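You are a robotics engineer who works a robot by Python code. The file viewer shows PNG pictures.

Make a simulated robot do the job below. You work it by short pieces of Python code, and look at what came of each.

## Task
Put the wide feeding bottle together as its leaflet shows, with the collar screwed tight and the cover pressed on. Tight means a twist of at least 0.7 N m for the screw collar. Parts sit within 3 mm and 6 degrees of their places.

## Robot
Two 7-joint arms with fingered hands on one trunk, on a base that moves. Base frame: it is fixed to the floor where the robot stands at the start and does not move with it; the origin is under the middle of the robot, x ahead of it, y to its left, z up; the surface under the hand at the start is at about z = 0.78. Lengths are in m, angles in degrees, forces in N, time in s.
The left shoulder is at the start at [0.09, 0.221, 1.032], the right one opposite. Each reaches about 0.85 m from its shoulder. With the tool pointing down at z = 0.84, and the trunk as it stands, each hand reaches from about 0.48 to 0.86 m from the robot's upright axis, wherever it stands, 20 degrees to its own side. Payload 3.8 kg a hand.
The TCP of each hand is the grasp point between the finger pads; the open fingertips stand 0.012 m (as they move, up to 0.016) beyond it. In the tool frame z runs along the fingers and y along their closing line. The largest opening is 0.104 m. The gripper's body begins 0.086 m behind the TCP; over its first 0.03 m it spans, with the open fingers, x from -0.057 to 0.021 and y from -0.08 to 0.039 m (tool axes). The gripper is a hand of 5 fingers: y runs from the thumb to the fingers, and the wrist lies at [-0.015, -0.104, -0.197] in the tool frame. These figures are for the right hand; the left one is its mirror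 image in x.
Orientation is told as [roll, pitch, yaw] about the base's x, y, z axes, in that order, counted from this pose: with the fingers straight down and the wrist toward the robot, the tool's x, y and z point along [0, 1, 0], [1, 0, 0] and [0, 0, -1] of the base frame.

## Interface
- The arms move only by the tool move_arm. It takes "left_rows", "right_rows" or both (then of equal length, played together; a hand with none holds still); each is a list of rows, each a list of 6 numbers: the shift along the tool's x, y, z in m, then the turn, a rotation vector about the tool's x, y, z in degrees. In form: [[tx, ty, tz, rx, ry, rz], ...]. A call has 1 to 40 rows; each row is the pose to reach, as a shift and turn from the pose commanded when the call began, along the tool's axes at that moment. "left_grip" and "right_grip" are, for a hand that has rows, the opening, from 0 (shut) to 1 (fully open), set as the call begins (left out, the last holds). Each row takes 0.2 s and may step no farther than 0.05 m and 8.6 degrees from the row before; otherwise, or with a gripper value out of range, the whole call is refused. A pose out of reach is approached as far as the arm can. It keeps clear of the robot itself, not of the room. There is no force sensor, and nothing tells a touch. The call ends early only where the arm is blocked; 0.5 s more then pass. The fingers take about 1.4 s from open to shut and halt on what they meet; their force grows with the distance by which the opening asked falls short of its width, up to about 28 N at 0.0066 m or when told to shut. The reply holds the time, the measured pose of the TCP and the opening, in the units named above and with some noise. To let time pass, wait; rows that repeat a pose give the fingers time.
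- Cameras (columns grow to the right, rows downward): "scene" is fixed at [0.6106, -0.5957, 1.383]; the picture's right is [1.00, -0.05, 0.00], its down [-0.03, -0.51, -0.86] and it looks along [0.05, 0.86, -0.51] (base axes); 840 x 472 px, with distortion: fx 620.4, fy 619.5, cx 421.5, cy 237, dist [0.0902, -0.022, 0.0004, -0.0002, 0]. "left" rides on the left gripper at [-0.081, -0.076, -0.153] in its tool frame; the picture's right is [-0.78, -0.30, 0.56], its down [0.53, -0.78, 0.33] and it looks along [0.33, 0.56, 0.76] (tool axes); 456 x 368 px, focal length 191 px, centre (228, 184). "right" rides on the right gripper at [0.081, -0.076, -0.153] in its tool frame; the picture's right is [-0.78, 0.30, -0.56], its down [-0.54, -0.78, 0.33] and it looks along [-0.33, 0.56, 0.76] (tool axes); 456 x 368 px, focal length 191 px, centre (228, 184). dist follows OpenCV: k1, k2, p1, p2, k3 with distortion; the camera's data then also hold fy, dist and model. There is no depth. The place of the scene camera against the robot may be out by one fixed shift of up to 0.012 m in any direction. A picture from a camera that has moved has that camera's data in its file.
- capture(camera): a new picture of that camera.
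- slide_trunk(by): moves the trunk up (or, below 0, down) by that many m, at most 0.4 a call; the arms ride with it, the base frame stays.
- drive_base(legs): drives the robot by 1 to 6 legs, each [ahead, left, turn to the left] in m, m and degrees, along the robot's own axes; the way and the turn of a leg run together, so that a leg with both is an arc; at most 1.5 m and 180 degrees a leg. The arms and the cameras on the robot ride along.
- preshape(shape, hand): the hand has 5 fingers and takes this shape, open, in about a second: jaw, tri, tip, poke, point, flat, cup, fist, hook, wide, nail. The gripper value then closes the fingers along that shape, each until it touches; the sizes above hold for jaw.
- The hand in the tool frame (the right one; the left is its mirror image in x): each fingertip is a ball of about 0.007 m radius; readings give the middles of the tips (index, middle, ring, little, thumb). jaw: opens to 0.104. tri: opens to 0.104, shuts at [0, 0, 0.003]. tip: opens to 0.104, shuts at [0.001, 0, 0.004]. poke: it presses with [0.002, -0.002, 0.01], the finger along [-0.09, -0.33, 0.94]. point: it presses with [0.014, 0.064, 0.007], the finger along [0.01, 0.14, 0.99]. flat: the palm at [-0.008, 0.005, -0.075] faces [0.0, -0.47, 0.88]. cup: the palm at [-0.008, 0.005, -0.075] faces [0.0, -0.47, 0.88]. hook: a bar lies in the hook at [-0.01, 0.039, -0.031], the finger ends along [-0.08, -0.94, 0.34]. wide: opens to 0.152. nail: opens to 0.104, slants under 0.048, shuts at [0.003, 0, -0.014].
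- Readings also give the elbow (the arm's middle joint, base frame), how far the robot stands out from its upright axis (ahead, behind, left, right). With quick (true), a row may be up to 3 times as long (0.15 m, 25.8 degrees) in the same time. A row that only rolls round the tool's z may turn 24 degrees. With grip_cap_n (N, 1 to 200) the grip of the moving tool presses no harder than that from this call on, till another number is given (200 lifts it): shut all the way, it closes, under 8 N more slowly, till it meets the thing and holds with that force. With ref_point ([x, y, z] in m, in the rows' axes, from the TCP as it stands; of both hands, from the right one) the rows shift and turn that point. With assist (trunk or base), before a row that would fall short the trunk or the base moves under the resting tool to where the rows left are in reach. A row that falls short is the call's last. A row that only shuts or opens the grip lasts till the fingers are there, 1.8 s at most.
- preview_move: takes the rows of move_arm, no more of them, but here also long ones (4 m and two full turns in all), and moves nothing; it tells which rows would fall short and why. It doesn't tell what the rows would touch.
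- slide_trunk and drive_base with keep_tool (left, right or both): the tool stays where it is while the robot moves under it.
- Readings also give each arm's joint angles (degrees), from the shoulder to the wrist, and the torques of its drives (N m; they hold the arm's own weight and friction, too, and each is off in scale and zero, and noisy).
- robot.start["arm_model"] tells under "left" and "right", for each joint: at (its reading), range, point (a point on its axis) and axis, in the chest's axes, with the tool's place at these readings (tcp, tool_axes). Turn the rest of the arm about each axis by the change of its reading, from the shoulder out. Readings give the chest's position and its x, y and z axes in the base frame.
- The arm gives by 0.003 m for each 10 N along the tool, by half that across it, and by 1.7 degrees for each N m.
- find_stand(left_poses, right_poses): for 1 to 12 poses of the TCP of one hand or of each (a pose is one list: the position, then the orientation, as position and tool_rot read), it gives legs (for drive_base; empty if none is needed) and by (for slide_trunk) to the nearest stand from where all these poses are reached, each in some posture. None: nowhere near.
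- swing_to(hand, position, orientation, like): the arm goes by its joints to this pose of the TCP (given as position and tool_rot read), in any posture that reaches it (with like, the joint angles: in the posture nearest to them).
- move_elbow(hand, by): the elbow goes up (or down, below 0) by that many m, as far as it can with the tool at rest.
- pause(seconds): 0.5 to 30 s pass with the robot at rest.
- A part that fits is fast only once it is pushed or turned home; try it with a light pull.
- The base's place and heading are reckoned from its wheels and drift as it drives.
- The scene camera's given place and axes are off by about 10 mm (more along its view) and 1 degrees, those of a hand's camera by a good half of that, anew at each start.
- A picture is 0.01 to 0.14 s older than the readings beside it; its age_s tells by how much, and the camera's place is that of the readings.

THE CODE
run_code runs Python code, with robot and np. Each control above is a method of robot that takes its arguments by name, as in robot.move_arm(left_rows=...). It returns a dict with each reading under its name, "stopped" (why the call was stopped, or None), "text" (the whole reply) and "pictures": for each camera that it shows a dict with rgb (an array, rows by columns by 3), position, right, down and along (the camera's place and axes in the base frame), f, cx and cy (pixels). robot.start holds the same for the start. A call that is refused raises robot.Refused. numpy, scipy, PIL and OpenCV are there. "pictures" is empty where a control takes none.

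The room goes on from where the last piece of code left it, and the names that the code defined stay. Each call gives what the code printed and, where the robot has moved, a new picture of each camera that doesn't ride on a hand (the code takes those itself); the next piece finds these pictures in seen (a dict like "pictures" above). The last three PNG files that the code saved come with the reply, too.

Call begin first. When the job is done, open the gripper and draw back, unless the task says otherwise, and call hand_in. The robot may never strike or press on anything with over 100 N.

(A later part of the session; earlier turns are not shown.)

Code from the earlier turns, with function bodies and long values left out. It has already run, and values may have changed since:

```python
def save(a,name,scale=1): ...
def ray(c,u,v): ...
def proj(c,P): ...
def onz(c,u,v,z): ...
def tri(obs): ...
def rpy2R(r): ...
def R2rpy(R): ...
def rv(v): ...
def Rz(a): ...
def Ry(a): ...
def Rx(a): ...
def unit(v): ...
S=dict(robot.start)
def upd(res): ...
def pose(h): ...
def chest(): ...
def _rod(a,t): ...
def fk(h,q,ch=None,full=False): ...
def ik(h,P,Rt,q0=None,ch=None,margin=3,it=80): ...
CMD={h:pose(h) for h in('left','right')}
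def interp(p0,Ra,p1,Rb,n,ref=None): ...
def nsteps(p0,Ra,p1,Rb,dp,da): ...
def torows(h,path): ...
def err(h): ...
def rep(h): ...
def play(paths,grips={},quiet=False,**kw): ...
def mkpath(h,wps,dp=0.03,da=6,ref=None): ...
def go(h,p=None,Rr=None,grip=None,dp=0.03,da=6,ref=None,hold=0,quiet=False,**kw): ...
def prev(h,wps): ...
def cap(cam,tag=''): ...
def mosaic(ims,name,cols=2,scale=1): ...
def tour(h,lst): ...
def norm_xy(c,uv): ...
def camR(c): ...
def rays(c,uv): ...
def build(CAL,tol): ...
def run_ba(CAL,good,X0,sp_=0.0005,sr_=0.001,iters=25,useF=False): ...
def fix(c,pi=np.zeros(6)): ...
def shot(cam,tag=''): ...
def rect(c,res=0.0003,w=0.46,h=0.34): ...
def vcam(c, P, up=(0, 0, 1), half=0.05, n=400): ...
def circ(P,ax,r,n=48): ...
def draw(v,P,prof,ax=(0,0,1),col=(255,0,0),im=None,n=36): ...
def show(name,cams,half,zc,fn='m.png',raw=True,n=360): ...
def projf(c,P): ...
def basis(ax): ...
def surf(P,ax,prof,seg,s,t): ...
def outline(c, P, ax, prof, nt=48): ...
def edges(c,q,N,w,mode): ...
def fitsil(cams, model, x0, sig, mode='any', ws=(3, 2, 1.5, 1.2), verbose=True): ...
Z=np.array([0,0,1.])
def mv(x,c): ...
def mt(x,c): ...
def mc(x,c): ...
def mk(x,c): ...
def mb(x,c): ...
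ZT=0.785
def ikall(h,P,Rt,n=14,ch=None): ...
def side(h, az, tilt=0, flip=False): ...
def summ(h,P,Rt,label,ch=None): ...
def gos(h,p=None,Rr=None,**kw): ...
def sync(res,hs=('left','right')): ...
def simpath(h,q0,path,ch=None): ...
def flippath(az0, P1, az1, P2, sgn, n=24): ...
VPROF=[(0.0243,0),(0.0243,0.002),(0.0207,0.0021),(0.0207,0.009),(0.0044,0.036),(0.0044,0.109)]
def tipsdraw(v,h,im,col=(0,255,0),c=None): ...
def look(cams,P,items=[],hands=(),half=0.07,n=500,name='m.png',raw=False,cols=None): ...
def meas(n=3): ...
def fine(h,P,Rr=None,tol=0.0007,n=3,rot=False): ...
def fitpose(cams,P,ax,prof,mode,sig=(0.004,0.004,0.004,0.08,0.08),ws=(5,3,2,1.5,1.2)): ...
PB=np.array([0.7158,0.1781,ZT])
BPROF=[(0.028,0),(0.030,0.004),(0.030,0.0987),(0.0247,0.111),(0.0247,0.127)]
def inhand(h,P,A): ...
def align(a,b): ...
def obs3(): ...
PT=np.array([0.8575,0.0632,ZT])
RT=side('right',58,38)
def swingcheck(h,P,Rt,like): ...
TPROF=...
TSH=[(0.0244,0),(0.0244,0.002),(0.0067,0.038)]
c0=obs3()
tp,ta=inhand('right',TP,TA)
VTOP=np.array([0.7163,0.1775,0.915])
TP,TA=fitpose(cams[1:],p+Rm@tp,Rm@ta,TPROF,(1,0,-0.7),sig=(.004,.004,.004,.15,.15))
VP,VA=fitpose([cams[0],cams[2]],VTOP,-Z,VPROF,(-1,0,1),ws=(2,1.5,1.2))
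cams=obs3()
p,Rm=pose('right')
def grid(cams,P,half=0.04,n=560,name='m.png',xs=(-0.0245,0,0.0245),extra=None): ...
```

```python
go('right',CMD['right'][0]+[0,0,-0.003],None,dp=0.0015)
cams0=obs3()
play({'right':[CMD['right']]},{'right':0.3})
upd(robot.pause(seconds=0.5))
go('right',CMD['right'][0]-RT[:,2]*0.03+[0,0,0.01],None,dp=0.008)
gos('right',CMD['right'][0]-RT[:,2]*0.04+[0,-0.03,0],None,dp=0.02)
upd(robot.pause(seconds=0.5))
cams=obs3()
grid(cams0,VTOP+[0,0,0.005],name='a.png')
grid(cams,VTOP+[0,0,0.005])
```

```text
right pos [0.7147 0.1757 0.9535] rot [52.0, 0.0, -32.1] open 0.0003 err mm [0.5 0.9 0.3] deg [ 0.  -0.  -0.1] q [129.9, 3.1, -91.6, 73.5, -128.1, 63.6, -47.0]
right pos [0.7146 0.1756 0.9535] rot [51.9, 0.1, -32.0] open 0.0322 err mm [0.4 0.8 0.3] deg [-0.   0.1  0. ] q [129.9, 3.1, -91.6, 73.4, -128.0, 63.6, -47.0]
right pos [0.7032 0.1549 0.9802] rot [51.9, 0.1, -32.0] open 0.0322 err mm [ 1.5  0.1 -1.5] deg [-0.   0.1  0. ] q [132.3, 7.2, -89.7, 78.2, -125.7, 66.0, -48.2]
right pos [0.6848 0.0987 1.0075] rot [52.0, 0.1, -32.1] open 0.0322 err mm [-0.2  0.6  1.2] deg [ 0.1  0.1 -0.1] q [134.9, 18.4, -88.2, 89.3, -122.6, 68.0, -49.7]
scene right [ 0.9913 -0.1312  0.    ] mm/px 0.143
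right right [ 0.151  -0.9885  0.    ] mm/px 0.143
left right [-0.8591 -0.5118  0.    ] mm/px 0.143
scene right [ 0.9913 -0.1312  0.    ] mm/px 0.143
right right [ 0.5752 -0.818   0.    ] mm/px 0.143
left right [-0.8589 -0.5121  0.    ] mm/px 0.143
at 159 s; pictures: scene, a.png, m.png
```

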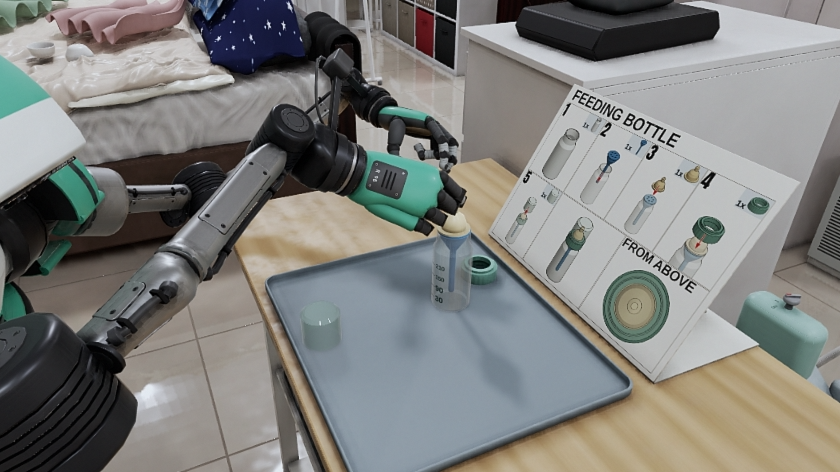

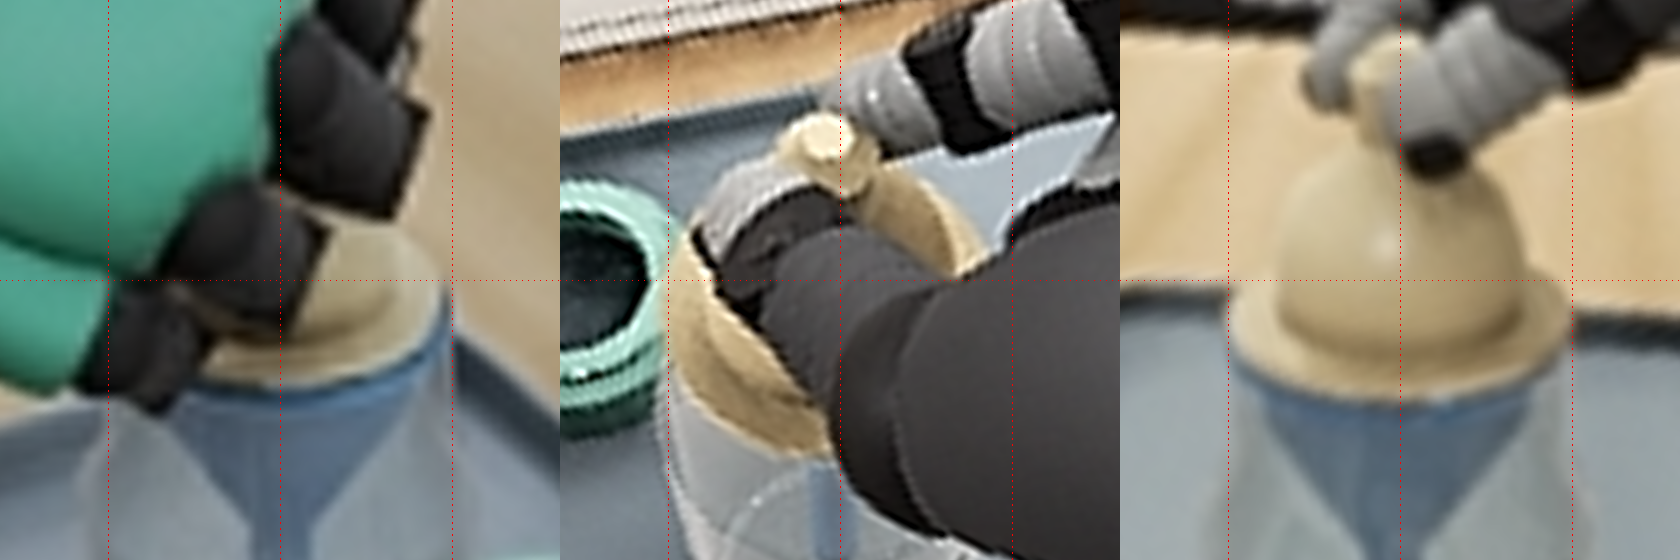

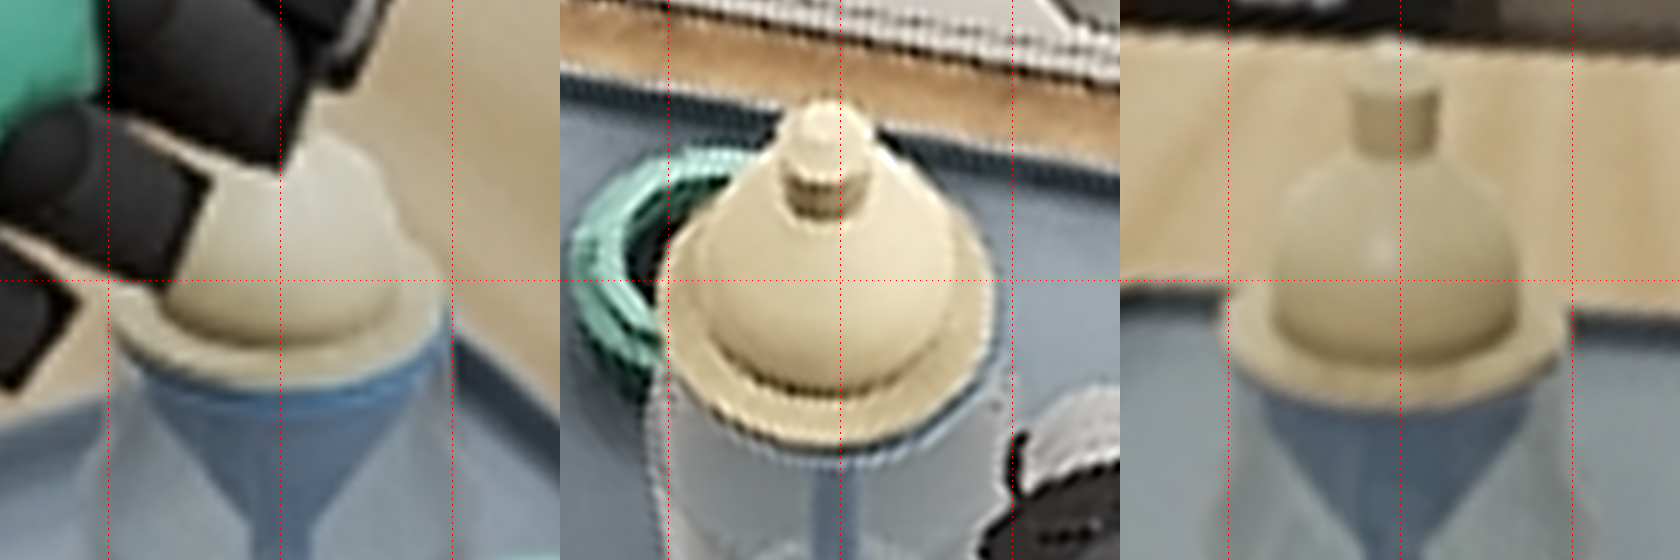

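```python
PC=np.array([0.7702,0.2492,ZT])
CPROF=[(0.030,0),(0.030,0.020),(0.024,0.0201),(0.024,0.026)]
gos('right',[0.68,-0.02,0.95],side('right',75,25),dp=0.025)
RC=rpy2R([0,0,-48])
PgC=PC+[0,0,0.016]
print(prev('left',[([0.77,0.27,0.93],RC),(PgC+[0,0,0.06],RC),(PgC,RC)]))
gos('left',[0.765,0.275,0.92],RC,grip=0.82,dp=0.02)
gos('left',PgC+[0,0,0.05],RC,dp=0.015)
upd(robot.pause(seconds=0.5));print(S['left_elbow'],S['left_fingertips'])
cams=obs3()
look(cams,PC+[0,0,0.03],[(PC,Z,CPROF)],['left'],half=0.07,n=500)
```

```text
right pos [ 0.6801 -0.0193  0.9492] rot [65.1, -0.1, -15.2] open 0.032 err mm [ 0.1  0.7 -0.8] deg [ 0.1 -0.1 -0.2] q [121.4, 50.6, -88.8, 106.9, -122.4, 33.1, -63.3]
left hand would fall short: row 3 (row 3: the arm is stretched; short by 0.012 m and 5.0 degrees; another posture of the arm reaches the last pose; with assist the robot looks for a place from which the rows are in reach)
left fingertips at the last pose, as now bent (base frame): [[0.79, 0.215, 0.795], [0.803, 0.227, 0.795], [0.784, 0.272, 0.855], [0.792, 0.28, 0.861], [0.743, 0.28, 0.796]]
left pos [0.7632 0.2746 0.919 ] rot [0.0, 0.2, -47.9] open 0.0849 err mm [-1.8 -0.4 -1. ] deg [0.1 0.1 0.1] q [122.6, 17.5, -34.9, 14.3, 64.5, -89.3, -52.1]
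left pos [0.771  0.2498 0.8501] rot [-0.3, 0.0, -47.9] open 0.0849 err mm [ 0.8  0.6 -0.9] deg [-0.2  0.2  0.1] q [107.1, 22.0, -34.3, 34.3, 66.8, -86.0, -44.2]
[0.3964, 0.3123, 0.9452] [[-0.009, 0.0504, 0.0045], [0.0095, 0.0485, 0.0036], [0.0243, -0.0075, -0.0564], [0.0361, -0.0078, -0.0621], [-0.0003, -0.0509, 0.0026]]
at 165 s; pictures: scene, m.png
```

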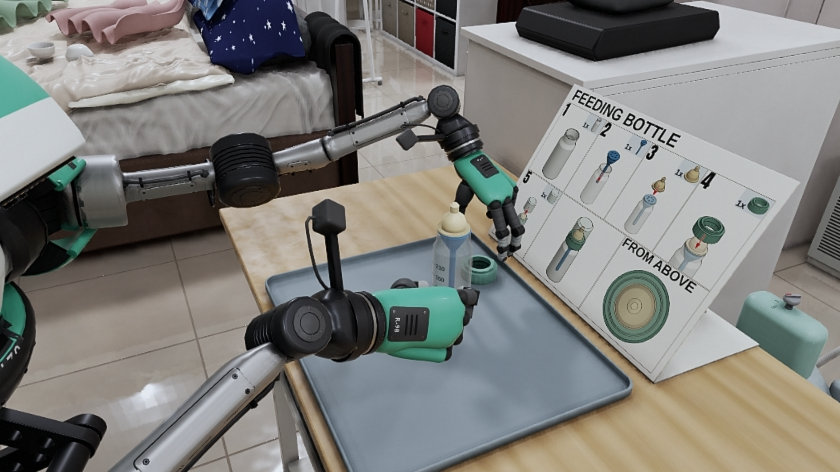

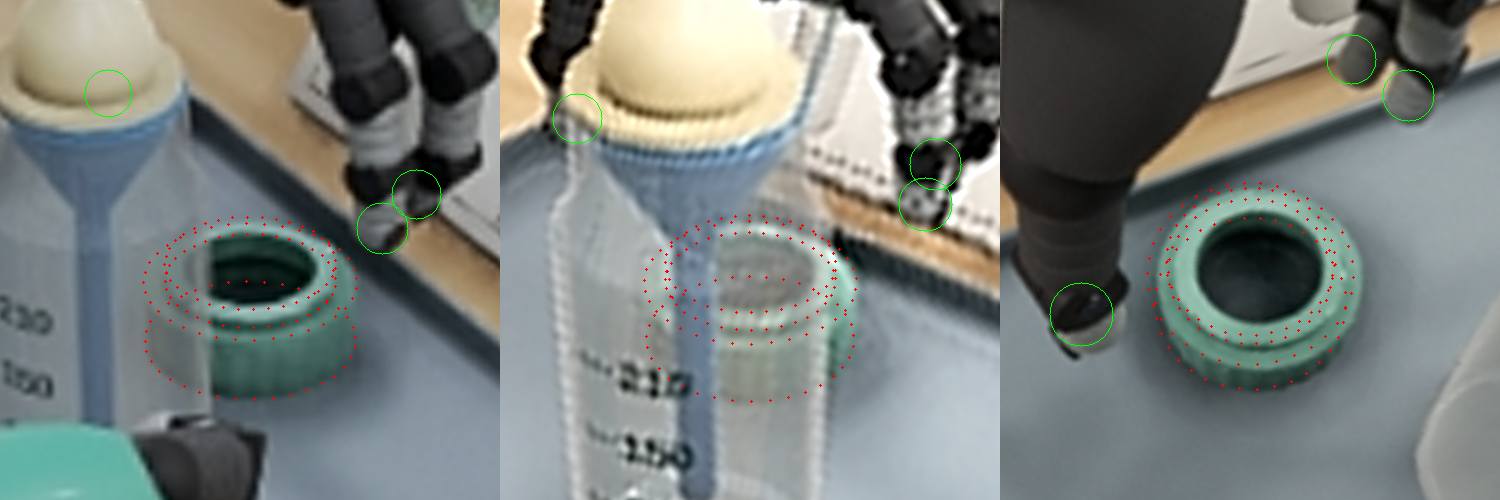

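```python
gos('left',PgC+[0,0,0.012],RC,dp=0.01)
gos('left',PgC+[0,0,-0.0005],RC,dp=0.004)
m=meas(3);print('left-target',(m['left'][0]-PgC)*1000)
if m['left'][0][2]-PgC[2]>0.0012:
    go('left',CMD['left'][0]-[0,0,m['left'][0][2]-PgC[2]]);m=meas(3);print('left-target',(m['left'][0]-PgC)*1000)
play({'left':[CMD['left']]},{'left':0.3},grip_cap_n=5)
upd(robot.pause(seconds=0.5));print(S['left_opening'],S['left_fingertips'])
play({'left':[CMD['left']]*3},{'left':0.3},grip_cap_n=12)
print(S['left_opening'],S['left_fingertips'])
c0=obs3()
go('left',CMD['left'][0]+[0,0,0.02],dp=0.006)
upd(robot.pause(seconds=0.5));print(S['left_opening'],S['left_fingertips'])
cams=obs3()
look(c0+cams,PC+[0,0,0.025],[(PC,Z,CPROF)],['left'],half=0.055,n=450,cols=3)
```

```text
left pos [0.7697 0.2511 0.8102] rot [-0.3, 0.0, -47.9] open 0.0849 err mm [-0.5  1.9 -2.8] deg [-0.2  0.2  0.1] q [101.3, 23.4, -33.5, 38.7, 66.9, -83.5, -44.2]
left pos [0.7707 0.2491 0.798 ] rot [-0.3, 0.1, -47.9] open 0.0849 err mm [ 0.5 -0.1 -2.5] deg [-0.1  0.3  0.1] q [100.2, 23.3, -33.4, 38.5, 66.8, -82.6, -44.8]
left-target [ 0.6    -0.1333 -2.6333]
left pos [0.7708 0.2491 0.7983] rot [-0.3, 0.1, -47.9] open 0.0525 err mm [ 0.6 -0.1 -2.2] deg [-0.1  0.3  0.1] q [100.2, 23.3, -33.4, 38.6, 66.8, -82.6, -44.8]
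0.0524 [[-0.0097, 0.0314, 0.0042], [0.0086, 0.032, 0.0041], [0.0251, -0.006, -0.0636], [0.0361, -0.0067, -0.0679], [0.0006, -0.0357, 0.0026]]
left pos [0.7708 0.2491 0.7984] rot [-0.3, 0.0, -47.9] open 0.0503 err mm [ 0.6 -0.1 -2.1] deg [-0.2  0.2  0.1] q [100.2, 23.3, -33.4, 38.6, 66.8, -82.6, -44.8]
0.0503 [[-0.0097, 0.0314, 0.0042], [0.0096, 0.0314, 0.0038], [0.0253, -0.0044, -0.0647], [0.0368, -0.0061, -0.0697], [0.0001, -0.0354, 0.003]]
left pos [0.7706 0.2495 0.8185] rot [-0.3, 0.0, -47.9] open 0.0499 err mm [ 0.4  0.3 -2. ] deg [-0.2  0.2  0.1] q [102.7, 22.8, -33.3, 37.3, 66.5, -84.1, -44.4]
0.0499 [[-0.0097, 0.0314, 0.0042], [0.0096, 0.0314, 0.0038], [0.0249, -0.0044, -0.0647], [0.0364, -0.0053, -0.0699], [0.0001, -0.0354, 0.003]]
at 173 s; pictures: scene, m.png
```

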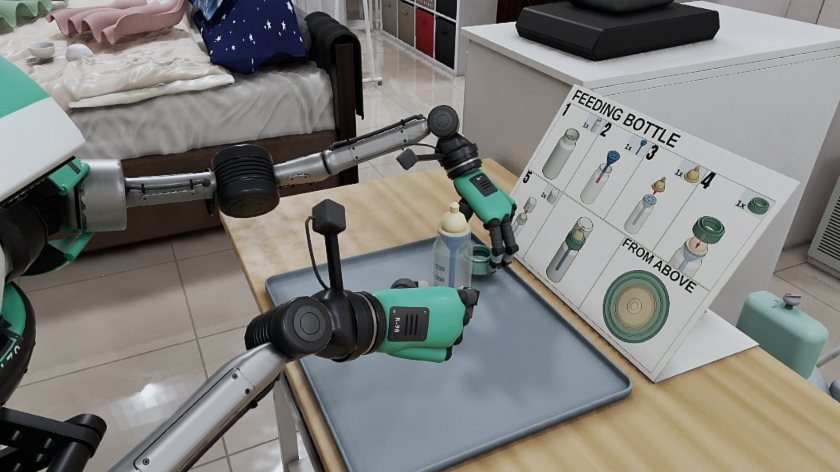

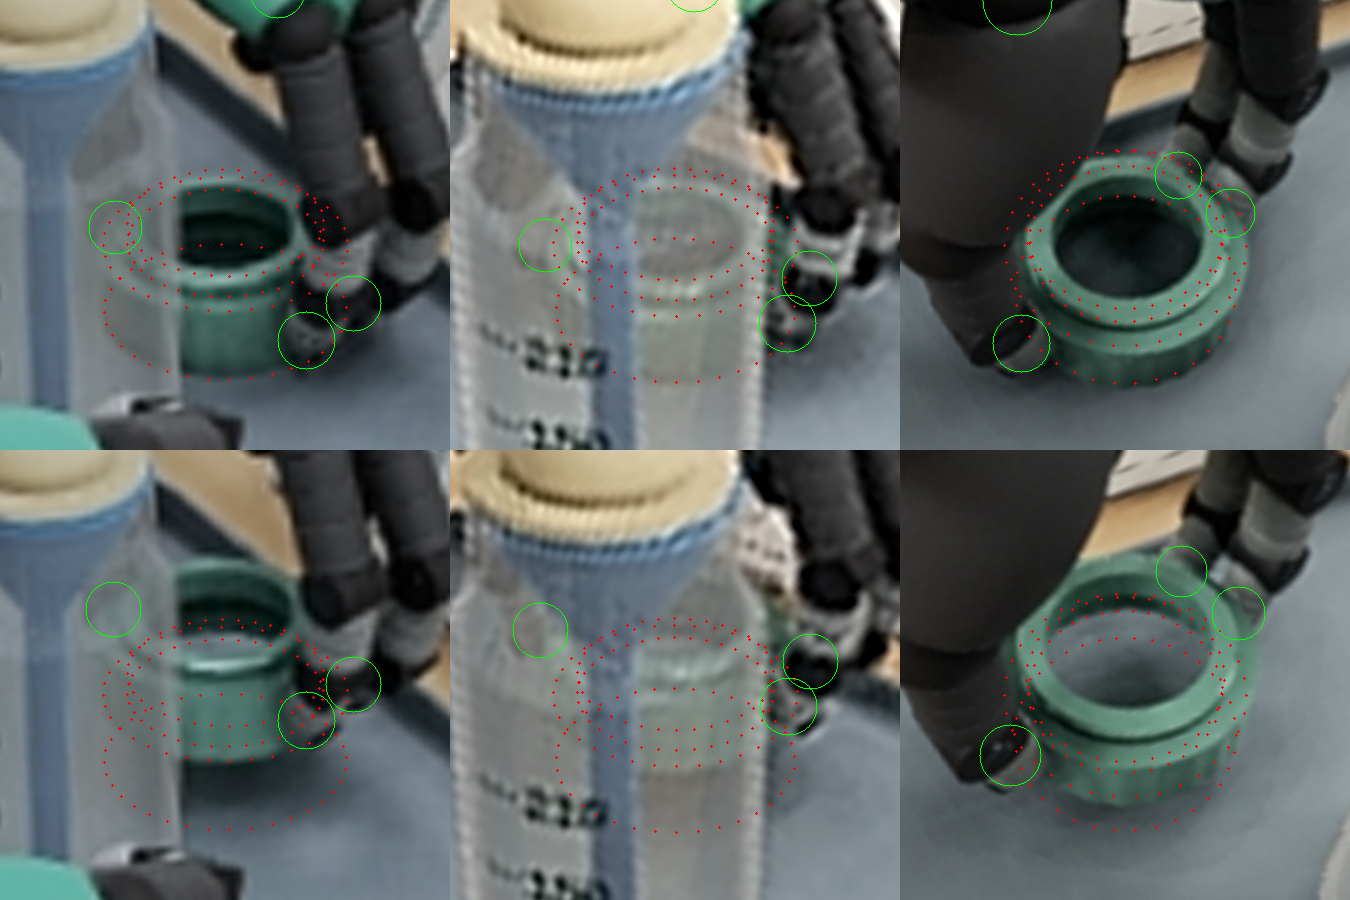

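```python
gos('left',[0.765,0.27,0.89],RC,dp=0.015)
gos('left',[0.71,0.29,1.0],rpy2R([0,0,-30]),dp=0.02)
res=sync(robot.slide_trunk(by=0.05,keep_tool='both'));rep('right');rep('left');print(S['right_elbow'],S['left_elbow'],chest()[0])
for az,tl in((70,10),(80,10),(90,10),(80,15),(80,20),(90,20)):
    Rh=side('right',az,tl);Ph=PB+[0,0,0.065]+Rh[:,2]*0.004
    q,e=ik('right',Ph,Rh);pts=fk('right',q,None,True)[2]
    print(az,tl,np.round(q),round(e,4),np.round(pts[3],2),np.round(pts[6],3),prev('right',[(Ph-Rh[:,2]*0.1,Rh),(Ph,Rh)])[:150].split('\n')[0])
```

```text
left pos [0.7632 0.2701 0.8885] rot [-0.3, 0.0, -47.9] open 0.0499 err mm [-1.8  0.1 -1.5] deg [-0.2  0.2  0.1] q [113.5, 21.4, -33.0, 27.7, 65.3, -89.5, -47.3]
left pos [0.7097 0.2886 0.9974] rot [-0.1, 0.2, -29.9] open 0.0499 err mm [-0.3 -1.4 -2.6] deg [0.  0.2 0.1] q [114.5, 31.9, -34.0, 55.1, 63.7, -99.2, -16.4]
right pos [ 0.6809 -0.0199  0.9471] rot [65.1, 0.1, -15.2] open 0.032 err mm [0. 0. 0.] deg [0. 0. 0.] q [111.4, 48.3, -93.1, 102.5, -131.8, 26.4, -58.2]
left pos [0.7118 0.2882 0.9965] rot [-0.2, 0.3, -30.0] open 0.0499 err mm [0. 0. 0.] deg [0. 0. 0.] q [103.0, 32.9, -36.2, 55.4, 64.9, -92.1, -18.1]
[0.3128, -0.4195, 1.0251] [0.354, 0.3658, 1.0129] [ 0.0604 -0.0004  1.0238]
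70 10 [  50.  -20.  -18.   70. -161.   26. -120.] 0.0101 [ 0.27 -0.11  0.8 ] [0.604 0.055 0.856] right hand would fall short: row 3 (row 3: the arm would meet the robot's body; short by 0.055 m and 0.0 degrees; another posture of the arm reaches t
80 10 [  75.    7.  -63.   67. -160.   14.  -64.] 0.0001 [ 0.35 -0.23  0.86] [0.619 0.043 0.861] every row is in reach
90 10 [  93.    9.  -91.   58. -150.   -4.  -48.] 0.0 [ 0.38 -0.24  0.93] [0.644 0.028 0.861] every row is in reach
80 15 [  83.   10.  -74.   68. -161.   17.  -54.] 0.0 [ 0.37 -0.24  0.9 ] [0.62  0.045 0.874] every row is in reach
80 20 [  93.   11.  -87.   68. -159.   19.  -44.] 0.0002 [ 0.38 -0.25  0.94] [0.62  0.047 0.887] every row is in reach
90 20 [ 105.    9. -106.   60. -131.   -0.  -56.] 0.0001 [ 0.39 -0.24  0.99] [0.644 0.033 0.887] every row is in reach
at 178 s; pictures: scene
```

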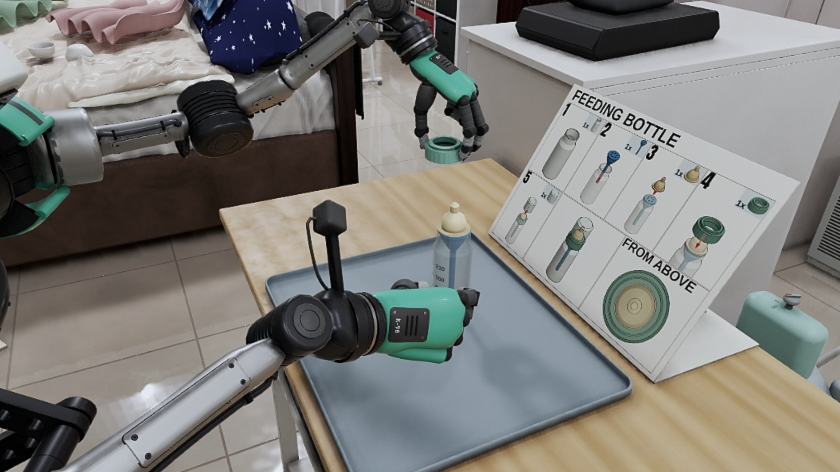

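```python
RH=side('right',88,12);zh=unit([RH[0,2],RH[1,2],0])
PH=PB+[0,0,0.064]+zh*0.003
gos('right',PH-zh*0.15+[0,0,0.04],RH,dp=0.02)
upd(robot.preshape(shape='jaw',hand='right'))
gos('right',PH-zh*0.07+[0,0,0.003],RH,dp=0.015,grip=1.0)
upd(robot.pause(seconds=0.5));print(S['right_elbow'],S['right_fingertips'])
cams=obs3();p,Rm=pose('left')
CP,CA=fitpose(cams,p+Rm@[0,-0.001,0.0133],Z,CPROF,(-1,1,0));print(CP,CA)
look(cams,CP+[0,0,0.01],[(CP,CA,CPROF)],['left'],half=0.05,n=450,name='a.png',raw=True)
xb=fitsil(cams,lambda x,c:[(np.r_[x[:2],ZT],Z,BPROF)],PB[:2],[.003,.003],mode='any',ws=(2,1.5));print('bottle',xb)
look(cams,PB+[0,0,0.08],[(PB,Z,BPROF)],['right'],half=0.11,n=500)
```

```text
right pos [0.7107 0.0313 0.8902] rot [77.9, 0.0, -1.6] open 0.032 err mm [0.  0.1 1.2] deg [-0.1  0.   0.4] q [110.8, 34.0, -109.9, 79.8, -122.8, -10.0, -60.4]
right pos [0.7116 0.1097 0.8537] rot [77.8, 0.0, -1.6] open 0.0968 err mm [-1.9 -1.4  1.7] deg [-0.2  0.   0.4] q [96.4, 23.0, -94.7, 71.4, -123.2, -2.5, -71.8]
[0.3698, -0.3104, 0.9533] [[0.0063, 0.0593, 0.0033], [-0.0107, 0.0598, 0.0044], [-0.0282, 0.0588, -0.0006], [-0.0431, 0.054, -0.018], [0.0, -0.0587, 0.0016]]
n 133 med px 0.23
[0.7089 0.2879 0.9807] [ 0.0178 -0.06    0.998 ]
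n 269 med px 0.63
bottle [0.7153 0.1774]
at 183 s; pictures: scene, a.png, m.png
```

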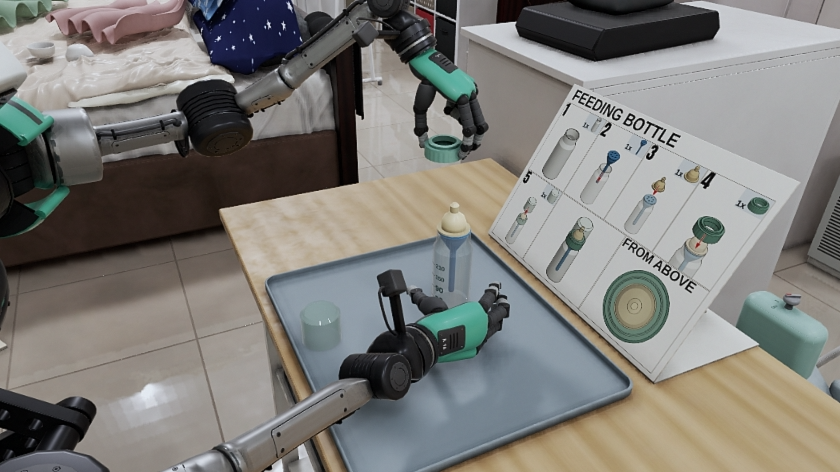

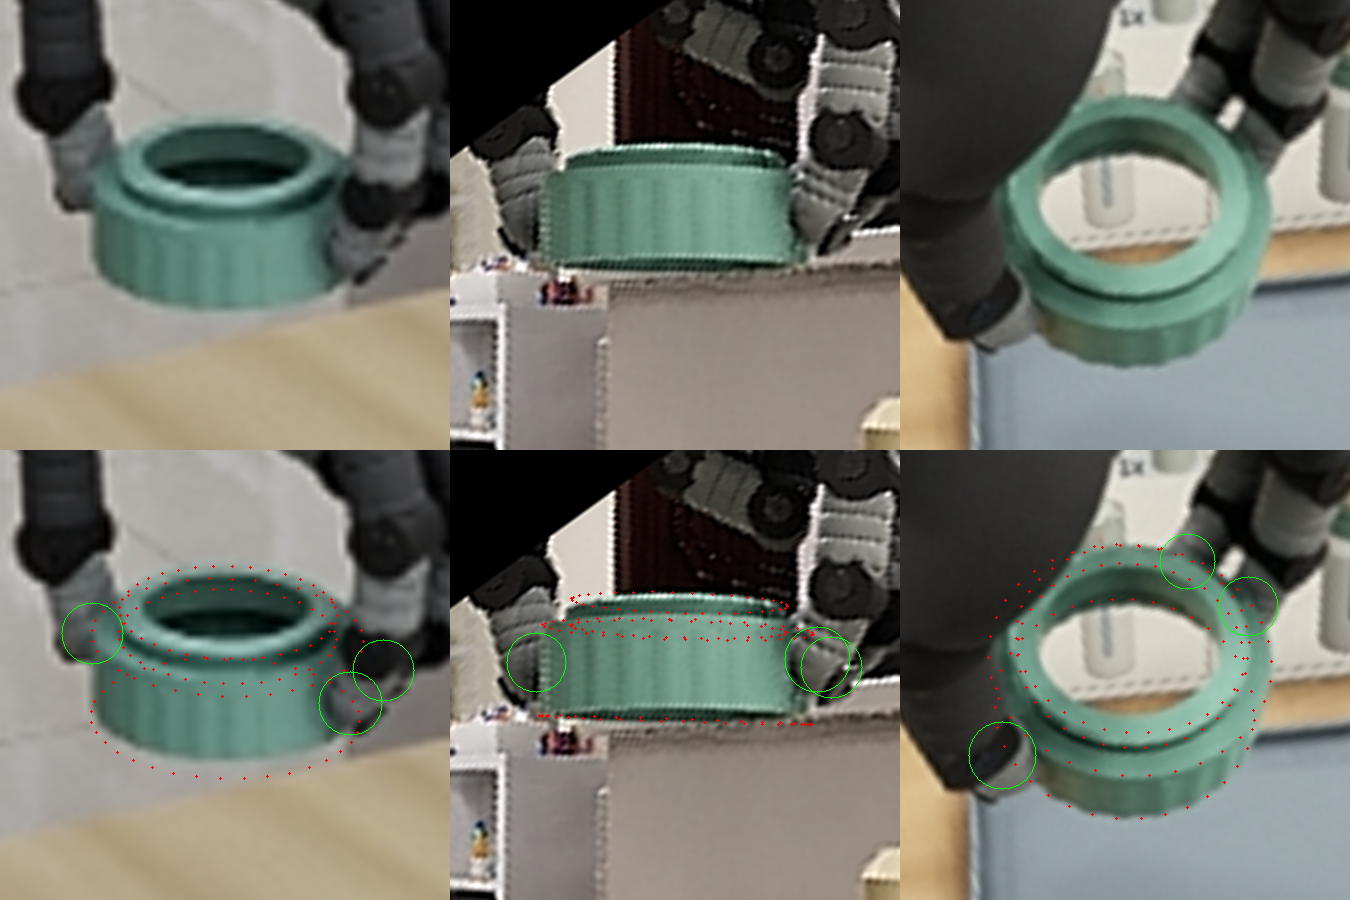

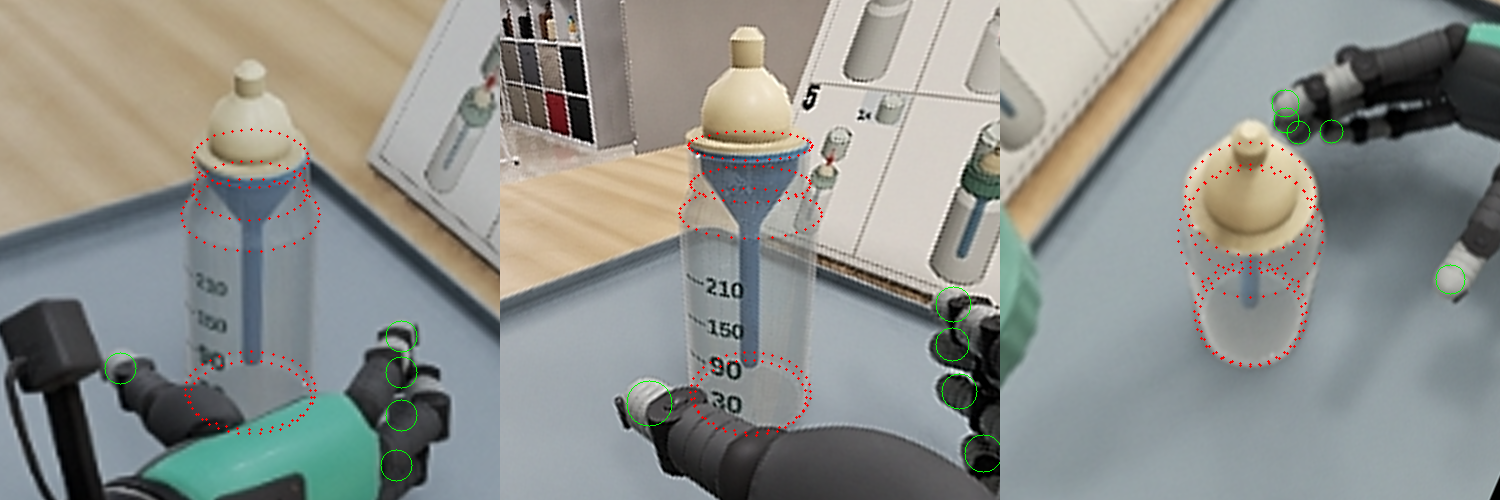

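```python
PH=PB+[0,0,0.064]+zh*0.003+RH[:,1]*0.001
gos('right',PH+[0.001,0.001,-0.001],RH,dp=0.01)
play({'right':[CMD['right']]},{'right':0.72},grip_cap_n=4,quiet=True)
m=meas(4);print('bottle axis in tool',m['right'][1].T@(PB+[0,0,0.064]-m['right'][0]),S['right_fingertips'])
cams=obs3()
look(cams,PB+[0,0,0.07],[(PB,Z,BPROF)],['right'],half=0.075,n=500)
```

```text
right pos [0.7153 0.1827 0.8484] rot [77.8, 0.0, -1.6] open 0.0968 err mm [-2.6  0.6  0.4] deg [-0.2  0.   0.4] q [92.2, 10.1, -88.5, 60.5, -125.1, 1.1, -75.3]
bottle axis in tool [ 0.0001  0.0003 -0.0049] [[0.0065, 0.0439, 0.0038], [-0.0103, 0.0446, 0.0042], [-0.0285, 0.0444, 0.0003], [-0.0436, 0.0465, -0.0141], [0.0003, -0.0452, 0.0038]]
at 190 s; pictures: scene, m.png
```

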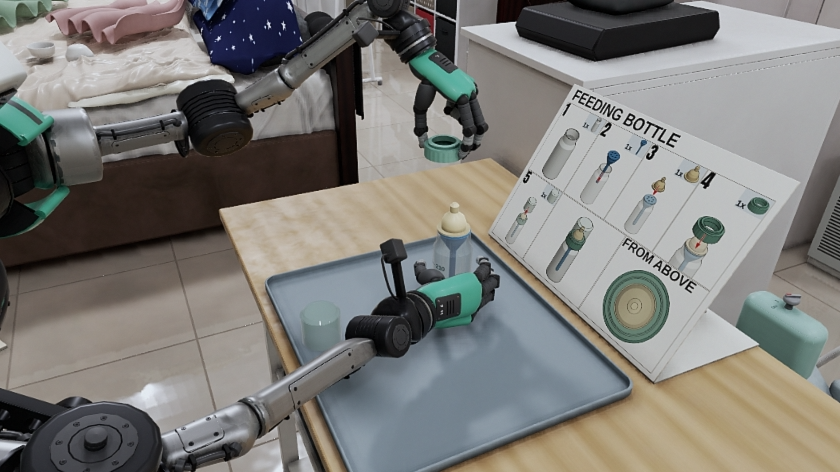

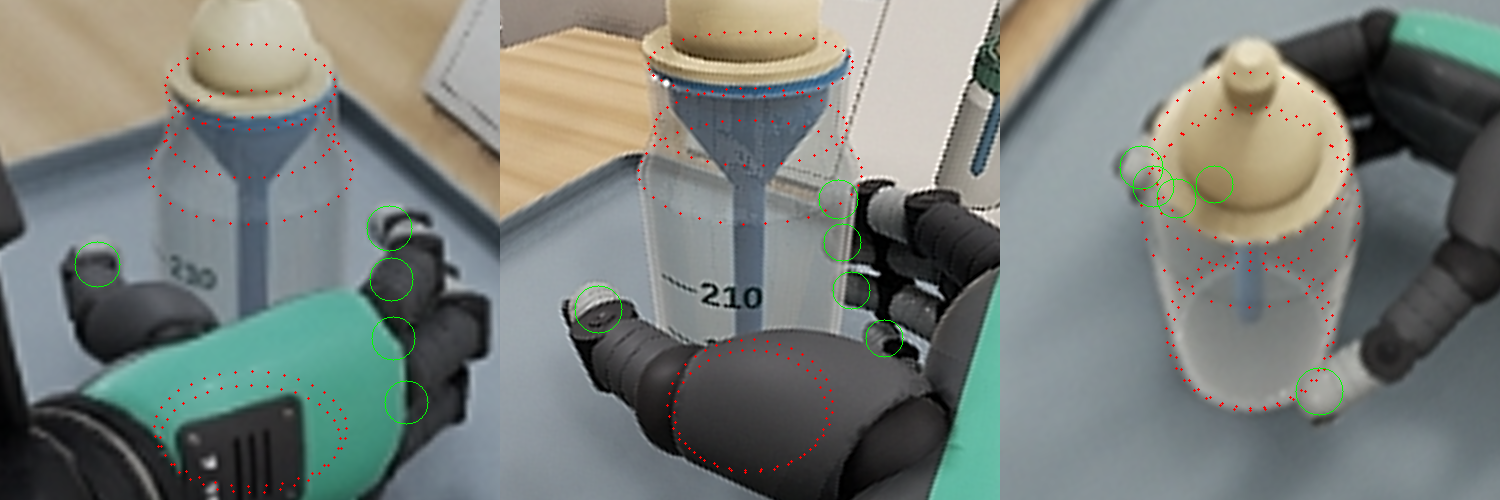

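```python
go('right',CMD['right'][0]+[0.0015,-0.001,0])
play({'right':[CMD['right']]},{'right':0.3},grip_cap_n=3,quiet=True)
upd(robot.pause(seconds=1.0));print(S['right_opening'],S['right_fingertips'])
c0=obs3()
for F in(7,14):
    play({'right':[CMD['right']]*4},{'right':0.3},grip_cap_n=F,quiet=True);print(F,S['right_opening'],S['right_fingertips'])
rep('right')
cams=obs3()
look(c0+cams,PB+[0,0,0.11],[(PB,Z,BPROF)],['right'],half=0.07,n=480,cols=3)
```

```text
right pos [0.7183 0.1826 0.8489] rot [77.8, 0.0, -1.6] open 0.0761 err mm [-1.1  1.5  0.9] deg [-0.2  0.   0.4] q [93.0, 10.0, -89.9, 59.8, -124.4, 0.3, -74.7]
0.053 [[0.0065, 0.0306, 0.0038], [-0.0118, 0.0332, 0.0046], [-0.0271, 0.0331, 0.0005], [-0.0434, 0.0293, -0.0124], [0.0004, -0.0368, 0.0037]]
7 0.0506 [[0.0065, 0.0306, 0.0038], [-0.0112, 0.0326, 0.0047], [-0.0275, 0.0334, -0.0002], [-0.0434, 0.0293, -0.0124], [0.0016, -0.0359, 0.003]]
14 0.049 [[0.0058, 0.0302, 0.0037], [-0.0112, 0.0326, 0.0047], [-0.0282, 0.0319, -0.0009], [-0.0434, 0.0279, -0.0118], [0.0, -0.0354, 0.0031]]
right pos [0.7183 0.1827 0.8492] rot [77.8, -0.1, -1.6] open 0.049 err mm [-1.1  1.6  1.2] deg [-0.2 -0.1  0.4] q [93.0, 10.0, -90.0, 59.8, -124.4, 0.2, -74.7]
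at 195 s; pictures: scene, m.png
```

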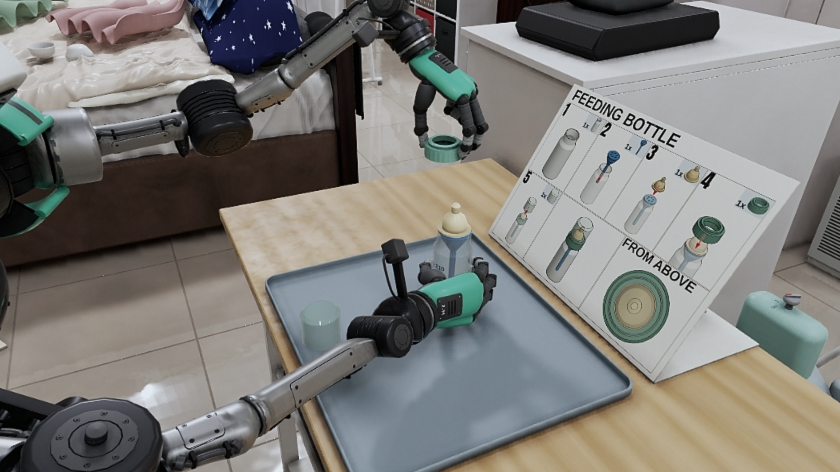

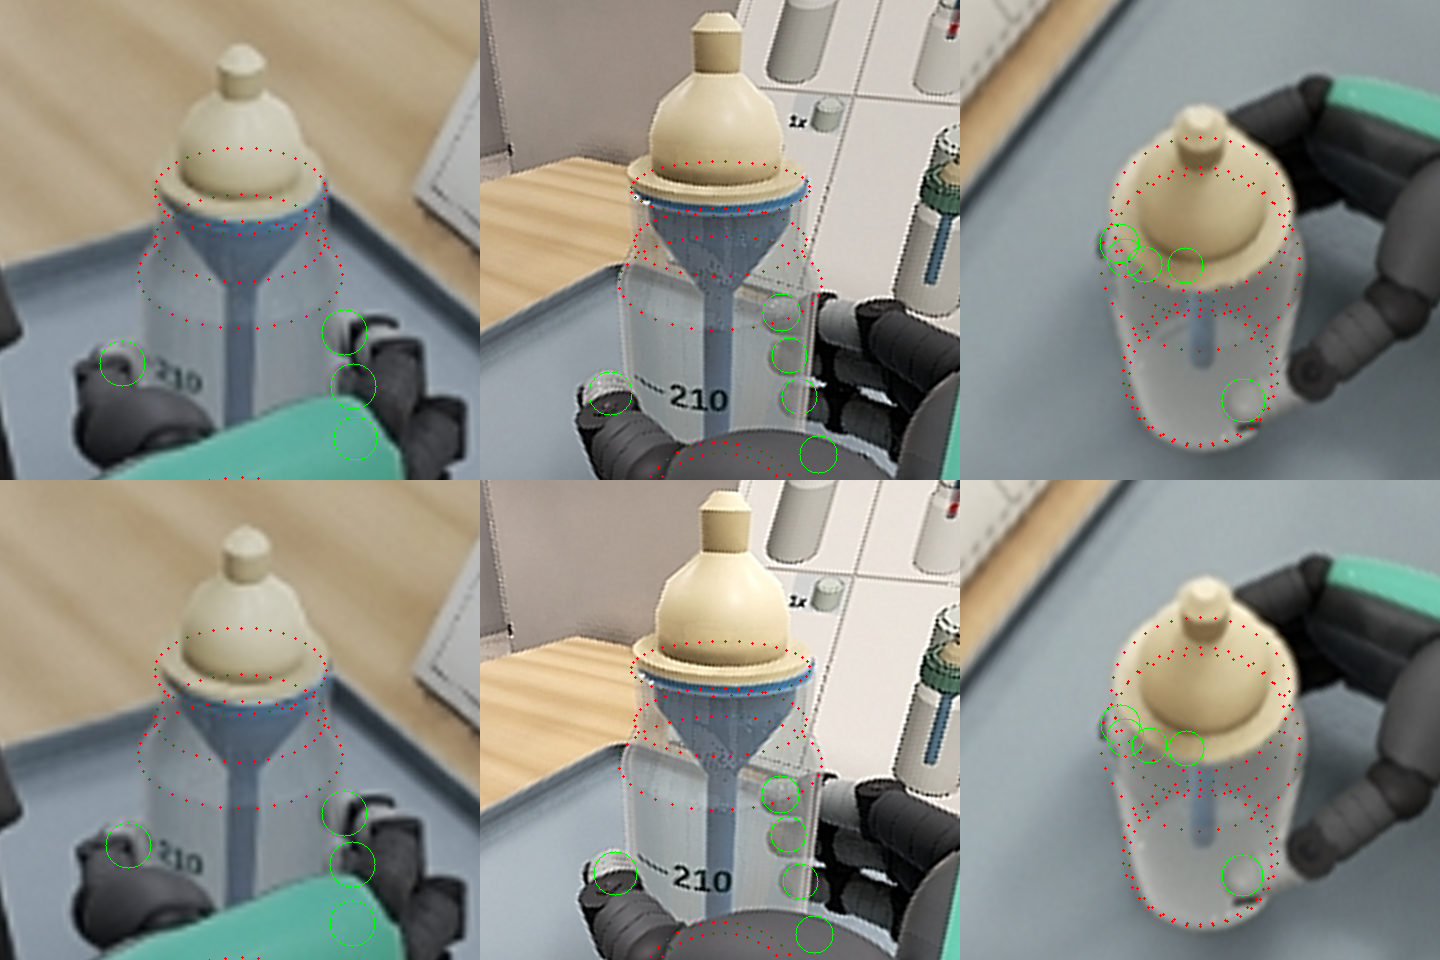

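```python
for F in(20,28):
    play({'right':[CMD['right']]*4},{'right':0.3},grip_cap_n=F,quiet=True);print(F,S['right_opening'],S['right_fingertips'])
upd(robot.pause(seconds=1));rep('right')
cams=obs3()
VP,VA=fitpose(cams,PB+[0.002,-0.002,0.130],-Z,VPROF,(-1,0,1),ws=(3,2,1.5,1.2));print('vent',VP,VA)
TP,TA=fitpose(cams,VP+[-0.0005,0.001,0],Z,TPROF,'any',sig=(.003,.003,.001,.02,.02),ws=(2,1.5,1.2));print('teat',TP,TA)
p,Rm=pose('left')
CP,CA=fitpose(cams,p+Rm@[0,-0.001,0.0133],Z,CPROF,'any',sig=(.002,.002,.002,.02,.02),ws=(2,1.5,1.2));print('collar',CP,CA,Rm.T@(CP-p))
look(cams,CP+[0,0,0.01],[(CP,CA,CPROF)],[],half=0.05,n=500,name='a.png')
look(cams,PB+[0,0,0.11],[(VP,VA,VPROF),(TP,TA,TSH)],[],half=0.07,n=560)
```

```text
20 0.0479 [[0.0058, 0.0302, 0.0037], [-0.0111, 0.0301, 0.0039], [-0.0274, 0.0324, 0.0009], [-0.0429, 0.0277, -0.0115], [0.0019, -0.035, 0.0033]]
28 0.0442 [[0.0058, 0.0302, 0.0037], [-0.0111, 0.0301, 0.0039], [-0.0275, 0.0321, -0.0006], [-0.0429, 0.0277, -0.0115], [0.0019, -0.035, 0.0033]]
right pos [0.7182 0.1826 0.8493] rot [77.5, 0.0, -1.6] open 0.0442 err mm [-1.2  1.5  1.3] deg [-0.5  0.   0.4] q [93.1, 10.0, -90.0, 59.8, -124.4, 0.2, -74.8]
n 186 med px 0.3
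vent [0.717  0.176  0.9142] [-0.0188  0.0181 -0.9997]
n 210 med px 0.3
teat [0.7168 0.1757 0.9146] [0.0199 0.0089 0.9998]
n 135 med px 0.27
collar [0.709  0.2878 0.9828] [-0.01    0.0127  0.9999] [-0.0023 -0.0015  0.014 ]
at 198 s; pictures: scene, a.png, m.png
```

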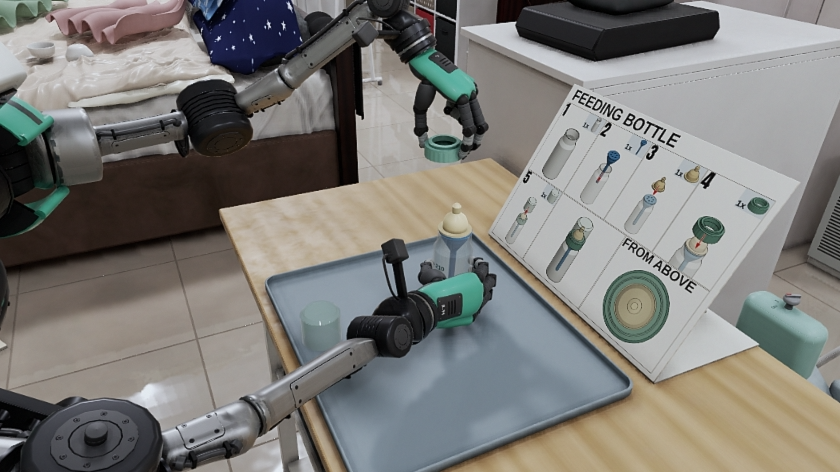

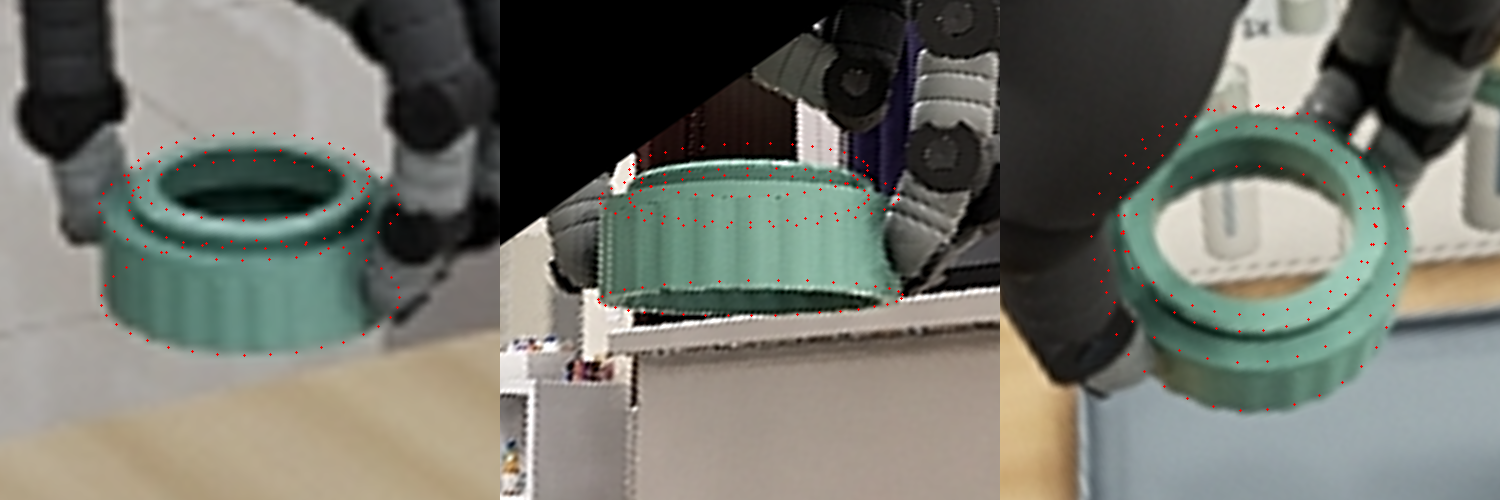

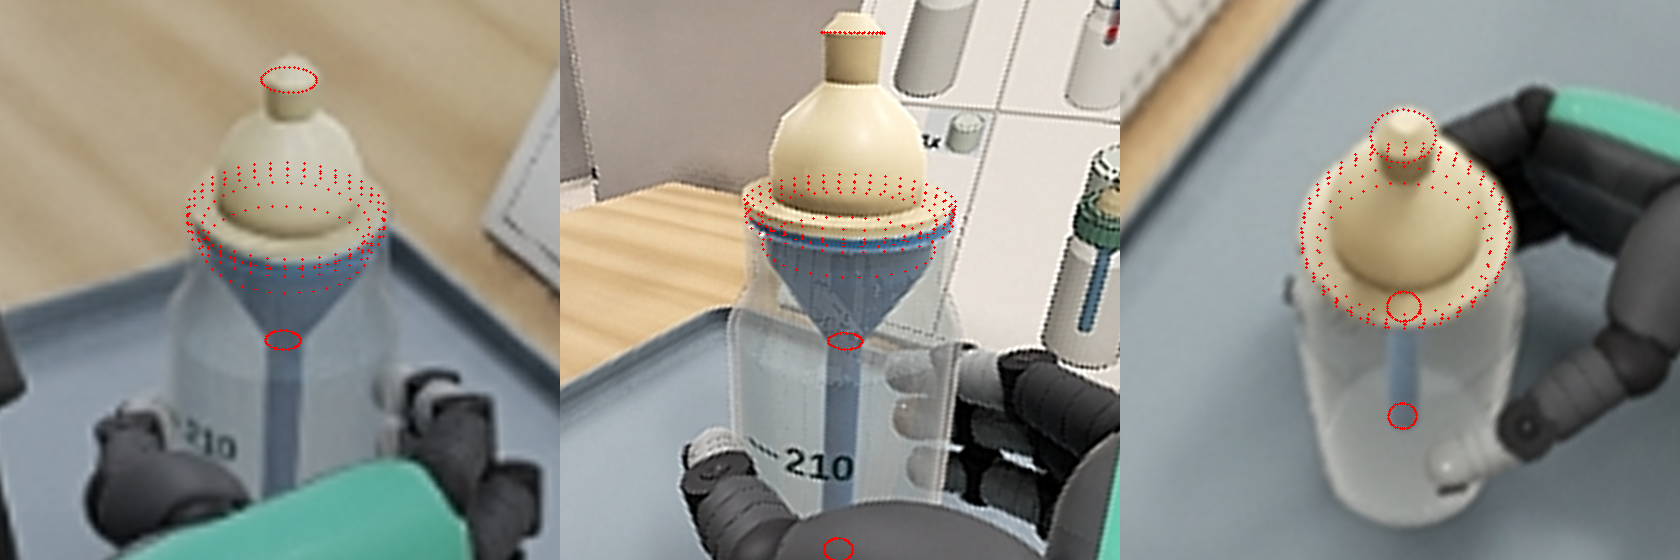

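```python
BA=unit([0.019,-0.012,1]);BT=np.array([0.717,0.1762,0.9142])
cp=np.array([-0.0018,-0.0013,0.0138])
def RB(yaw): return align(Z,BA)@rpy2R([0,0,yaw])
def at(yaw,h,c=None): 
    c=cp if c is None else c
    return BT+BA*h-RB(yaw)@c,RB(yaw)
for y0 in(35,50,60):
    wps=[at(0,0.06),at(y0,0.06),at(y0,-0.01)]+[at(y,-0.012) for y in np.arange(y0-15,-76,-15)]
    print(y0,len(mkpath('left',wps,0.1,20)),prev('left',wps).split('\n')[0])
```

```text
35 12 every row is in reach
50 14 every row is in reach
60 15 every row is in reach
at 198 s; pictures: scene
```

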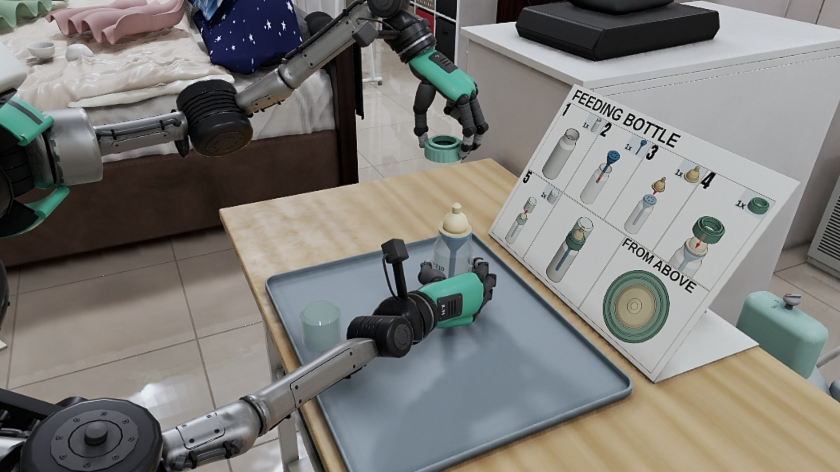

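```python
gos('left',*at(0,0.068),dp=0.015)
gos('left',*at(45,0.06),dp=0.015,da=5)
m=meas(2);e_=m['left'][0]-CMD['left'][0];print(e_)
p_,R_=at(45,0.024);gos('left',p_-e_*0.7,R_,dp=0.008)
upd(robot.pause(seconds=0.5))
cams=obs3();p,Rm=pose('left')
CPROF=[(0.0298,0),(0.0298,0.020),(0.0238,0.0201),(0.0238,0.026)]
CP,CA=fitpose(cams,p+Rm@cp,-Rm[:,2],CPROF,'any',sig=(.002,.002,.002,.02,.02),ws=(2,1.5,1.2));print('collar',CP,CA,Rm.T@(CP-p),'off',CP-(BT+BA*((CP-BT)@BA)),(CP-BT)@BA)
grid(cams,BT+BA*0.018,half=0.045,xs=(-0.03,0,0.03),extra=[(CP,CA,CPROF)])
```

```text
left pos [0.7179 0.1775 0.9961] rot [0.7, 0.9, 0.2] open 0.0499 err mm [-2.   0.5  0.1] deg [ 0.  -0.2  0.2] q [103.0, 23.0, -44.5, 66.8, 45.0, -95.5, 25.9]
left pos [0.7177 0.1782 0.9888] rot [1.3, 0.3, 45.2] open 0.0499 err mm [-0.3  0.7  0.8] deg [0.  0.  0.2] q [108.1, 12.6, -52.3, 55.2, 27.2, -110.0, 63.7]
[-0.0024  0.0017  0.0005]
left pos [0.717  0.1776 0.9528] rot [1.3, 0.3, 45.0] open 0.0499 err mm [-2.1  0.8  1.2] deg [ 0.  0. -0.] q [103.2, 14.3, -52.4, 59.6, 26.4, -108.9, 66.0]
n 186 med px 0.31
collar [0.7185 0.1764 0.9378] [ 0.026  -0.0252  0.9993] [-0.0021  0.0006  0.015 ] off [ 0.0011  0.0005 -0.    ] 0.023601663280387125
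scene right [ 0.9911 -0.1328  0.    ] mm/px 0.161
right right [ 0.8148 -0.5797  0.    ] mm/px 0.161
left right [ 0.9995  0.031  -0.    ] mm/px 0.161
at 205 s; pictures: scene, m.png
```

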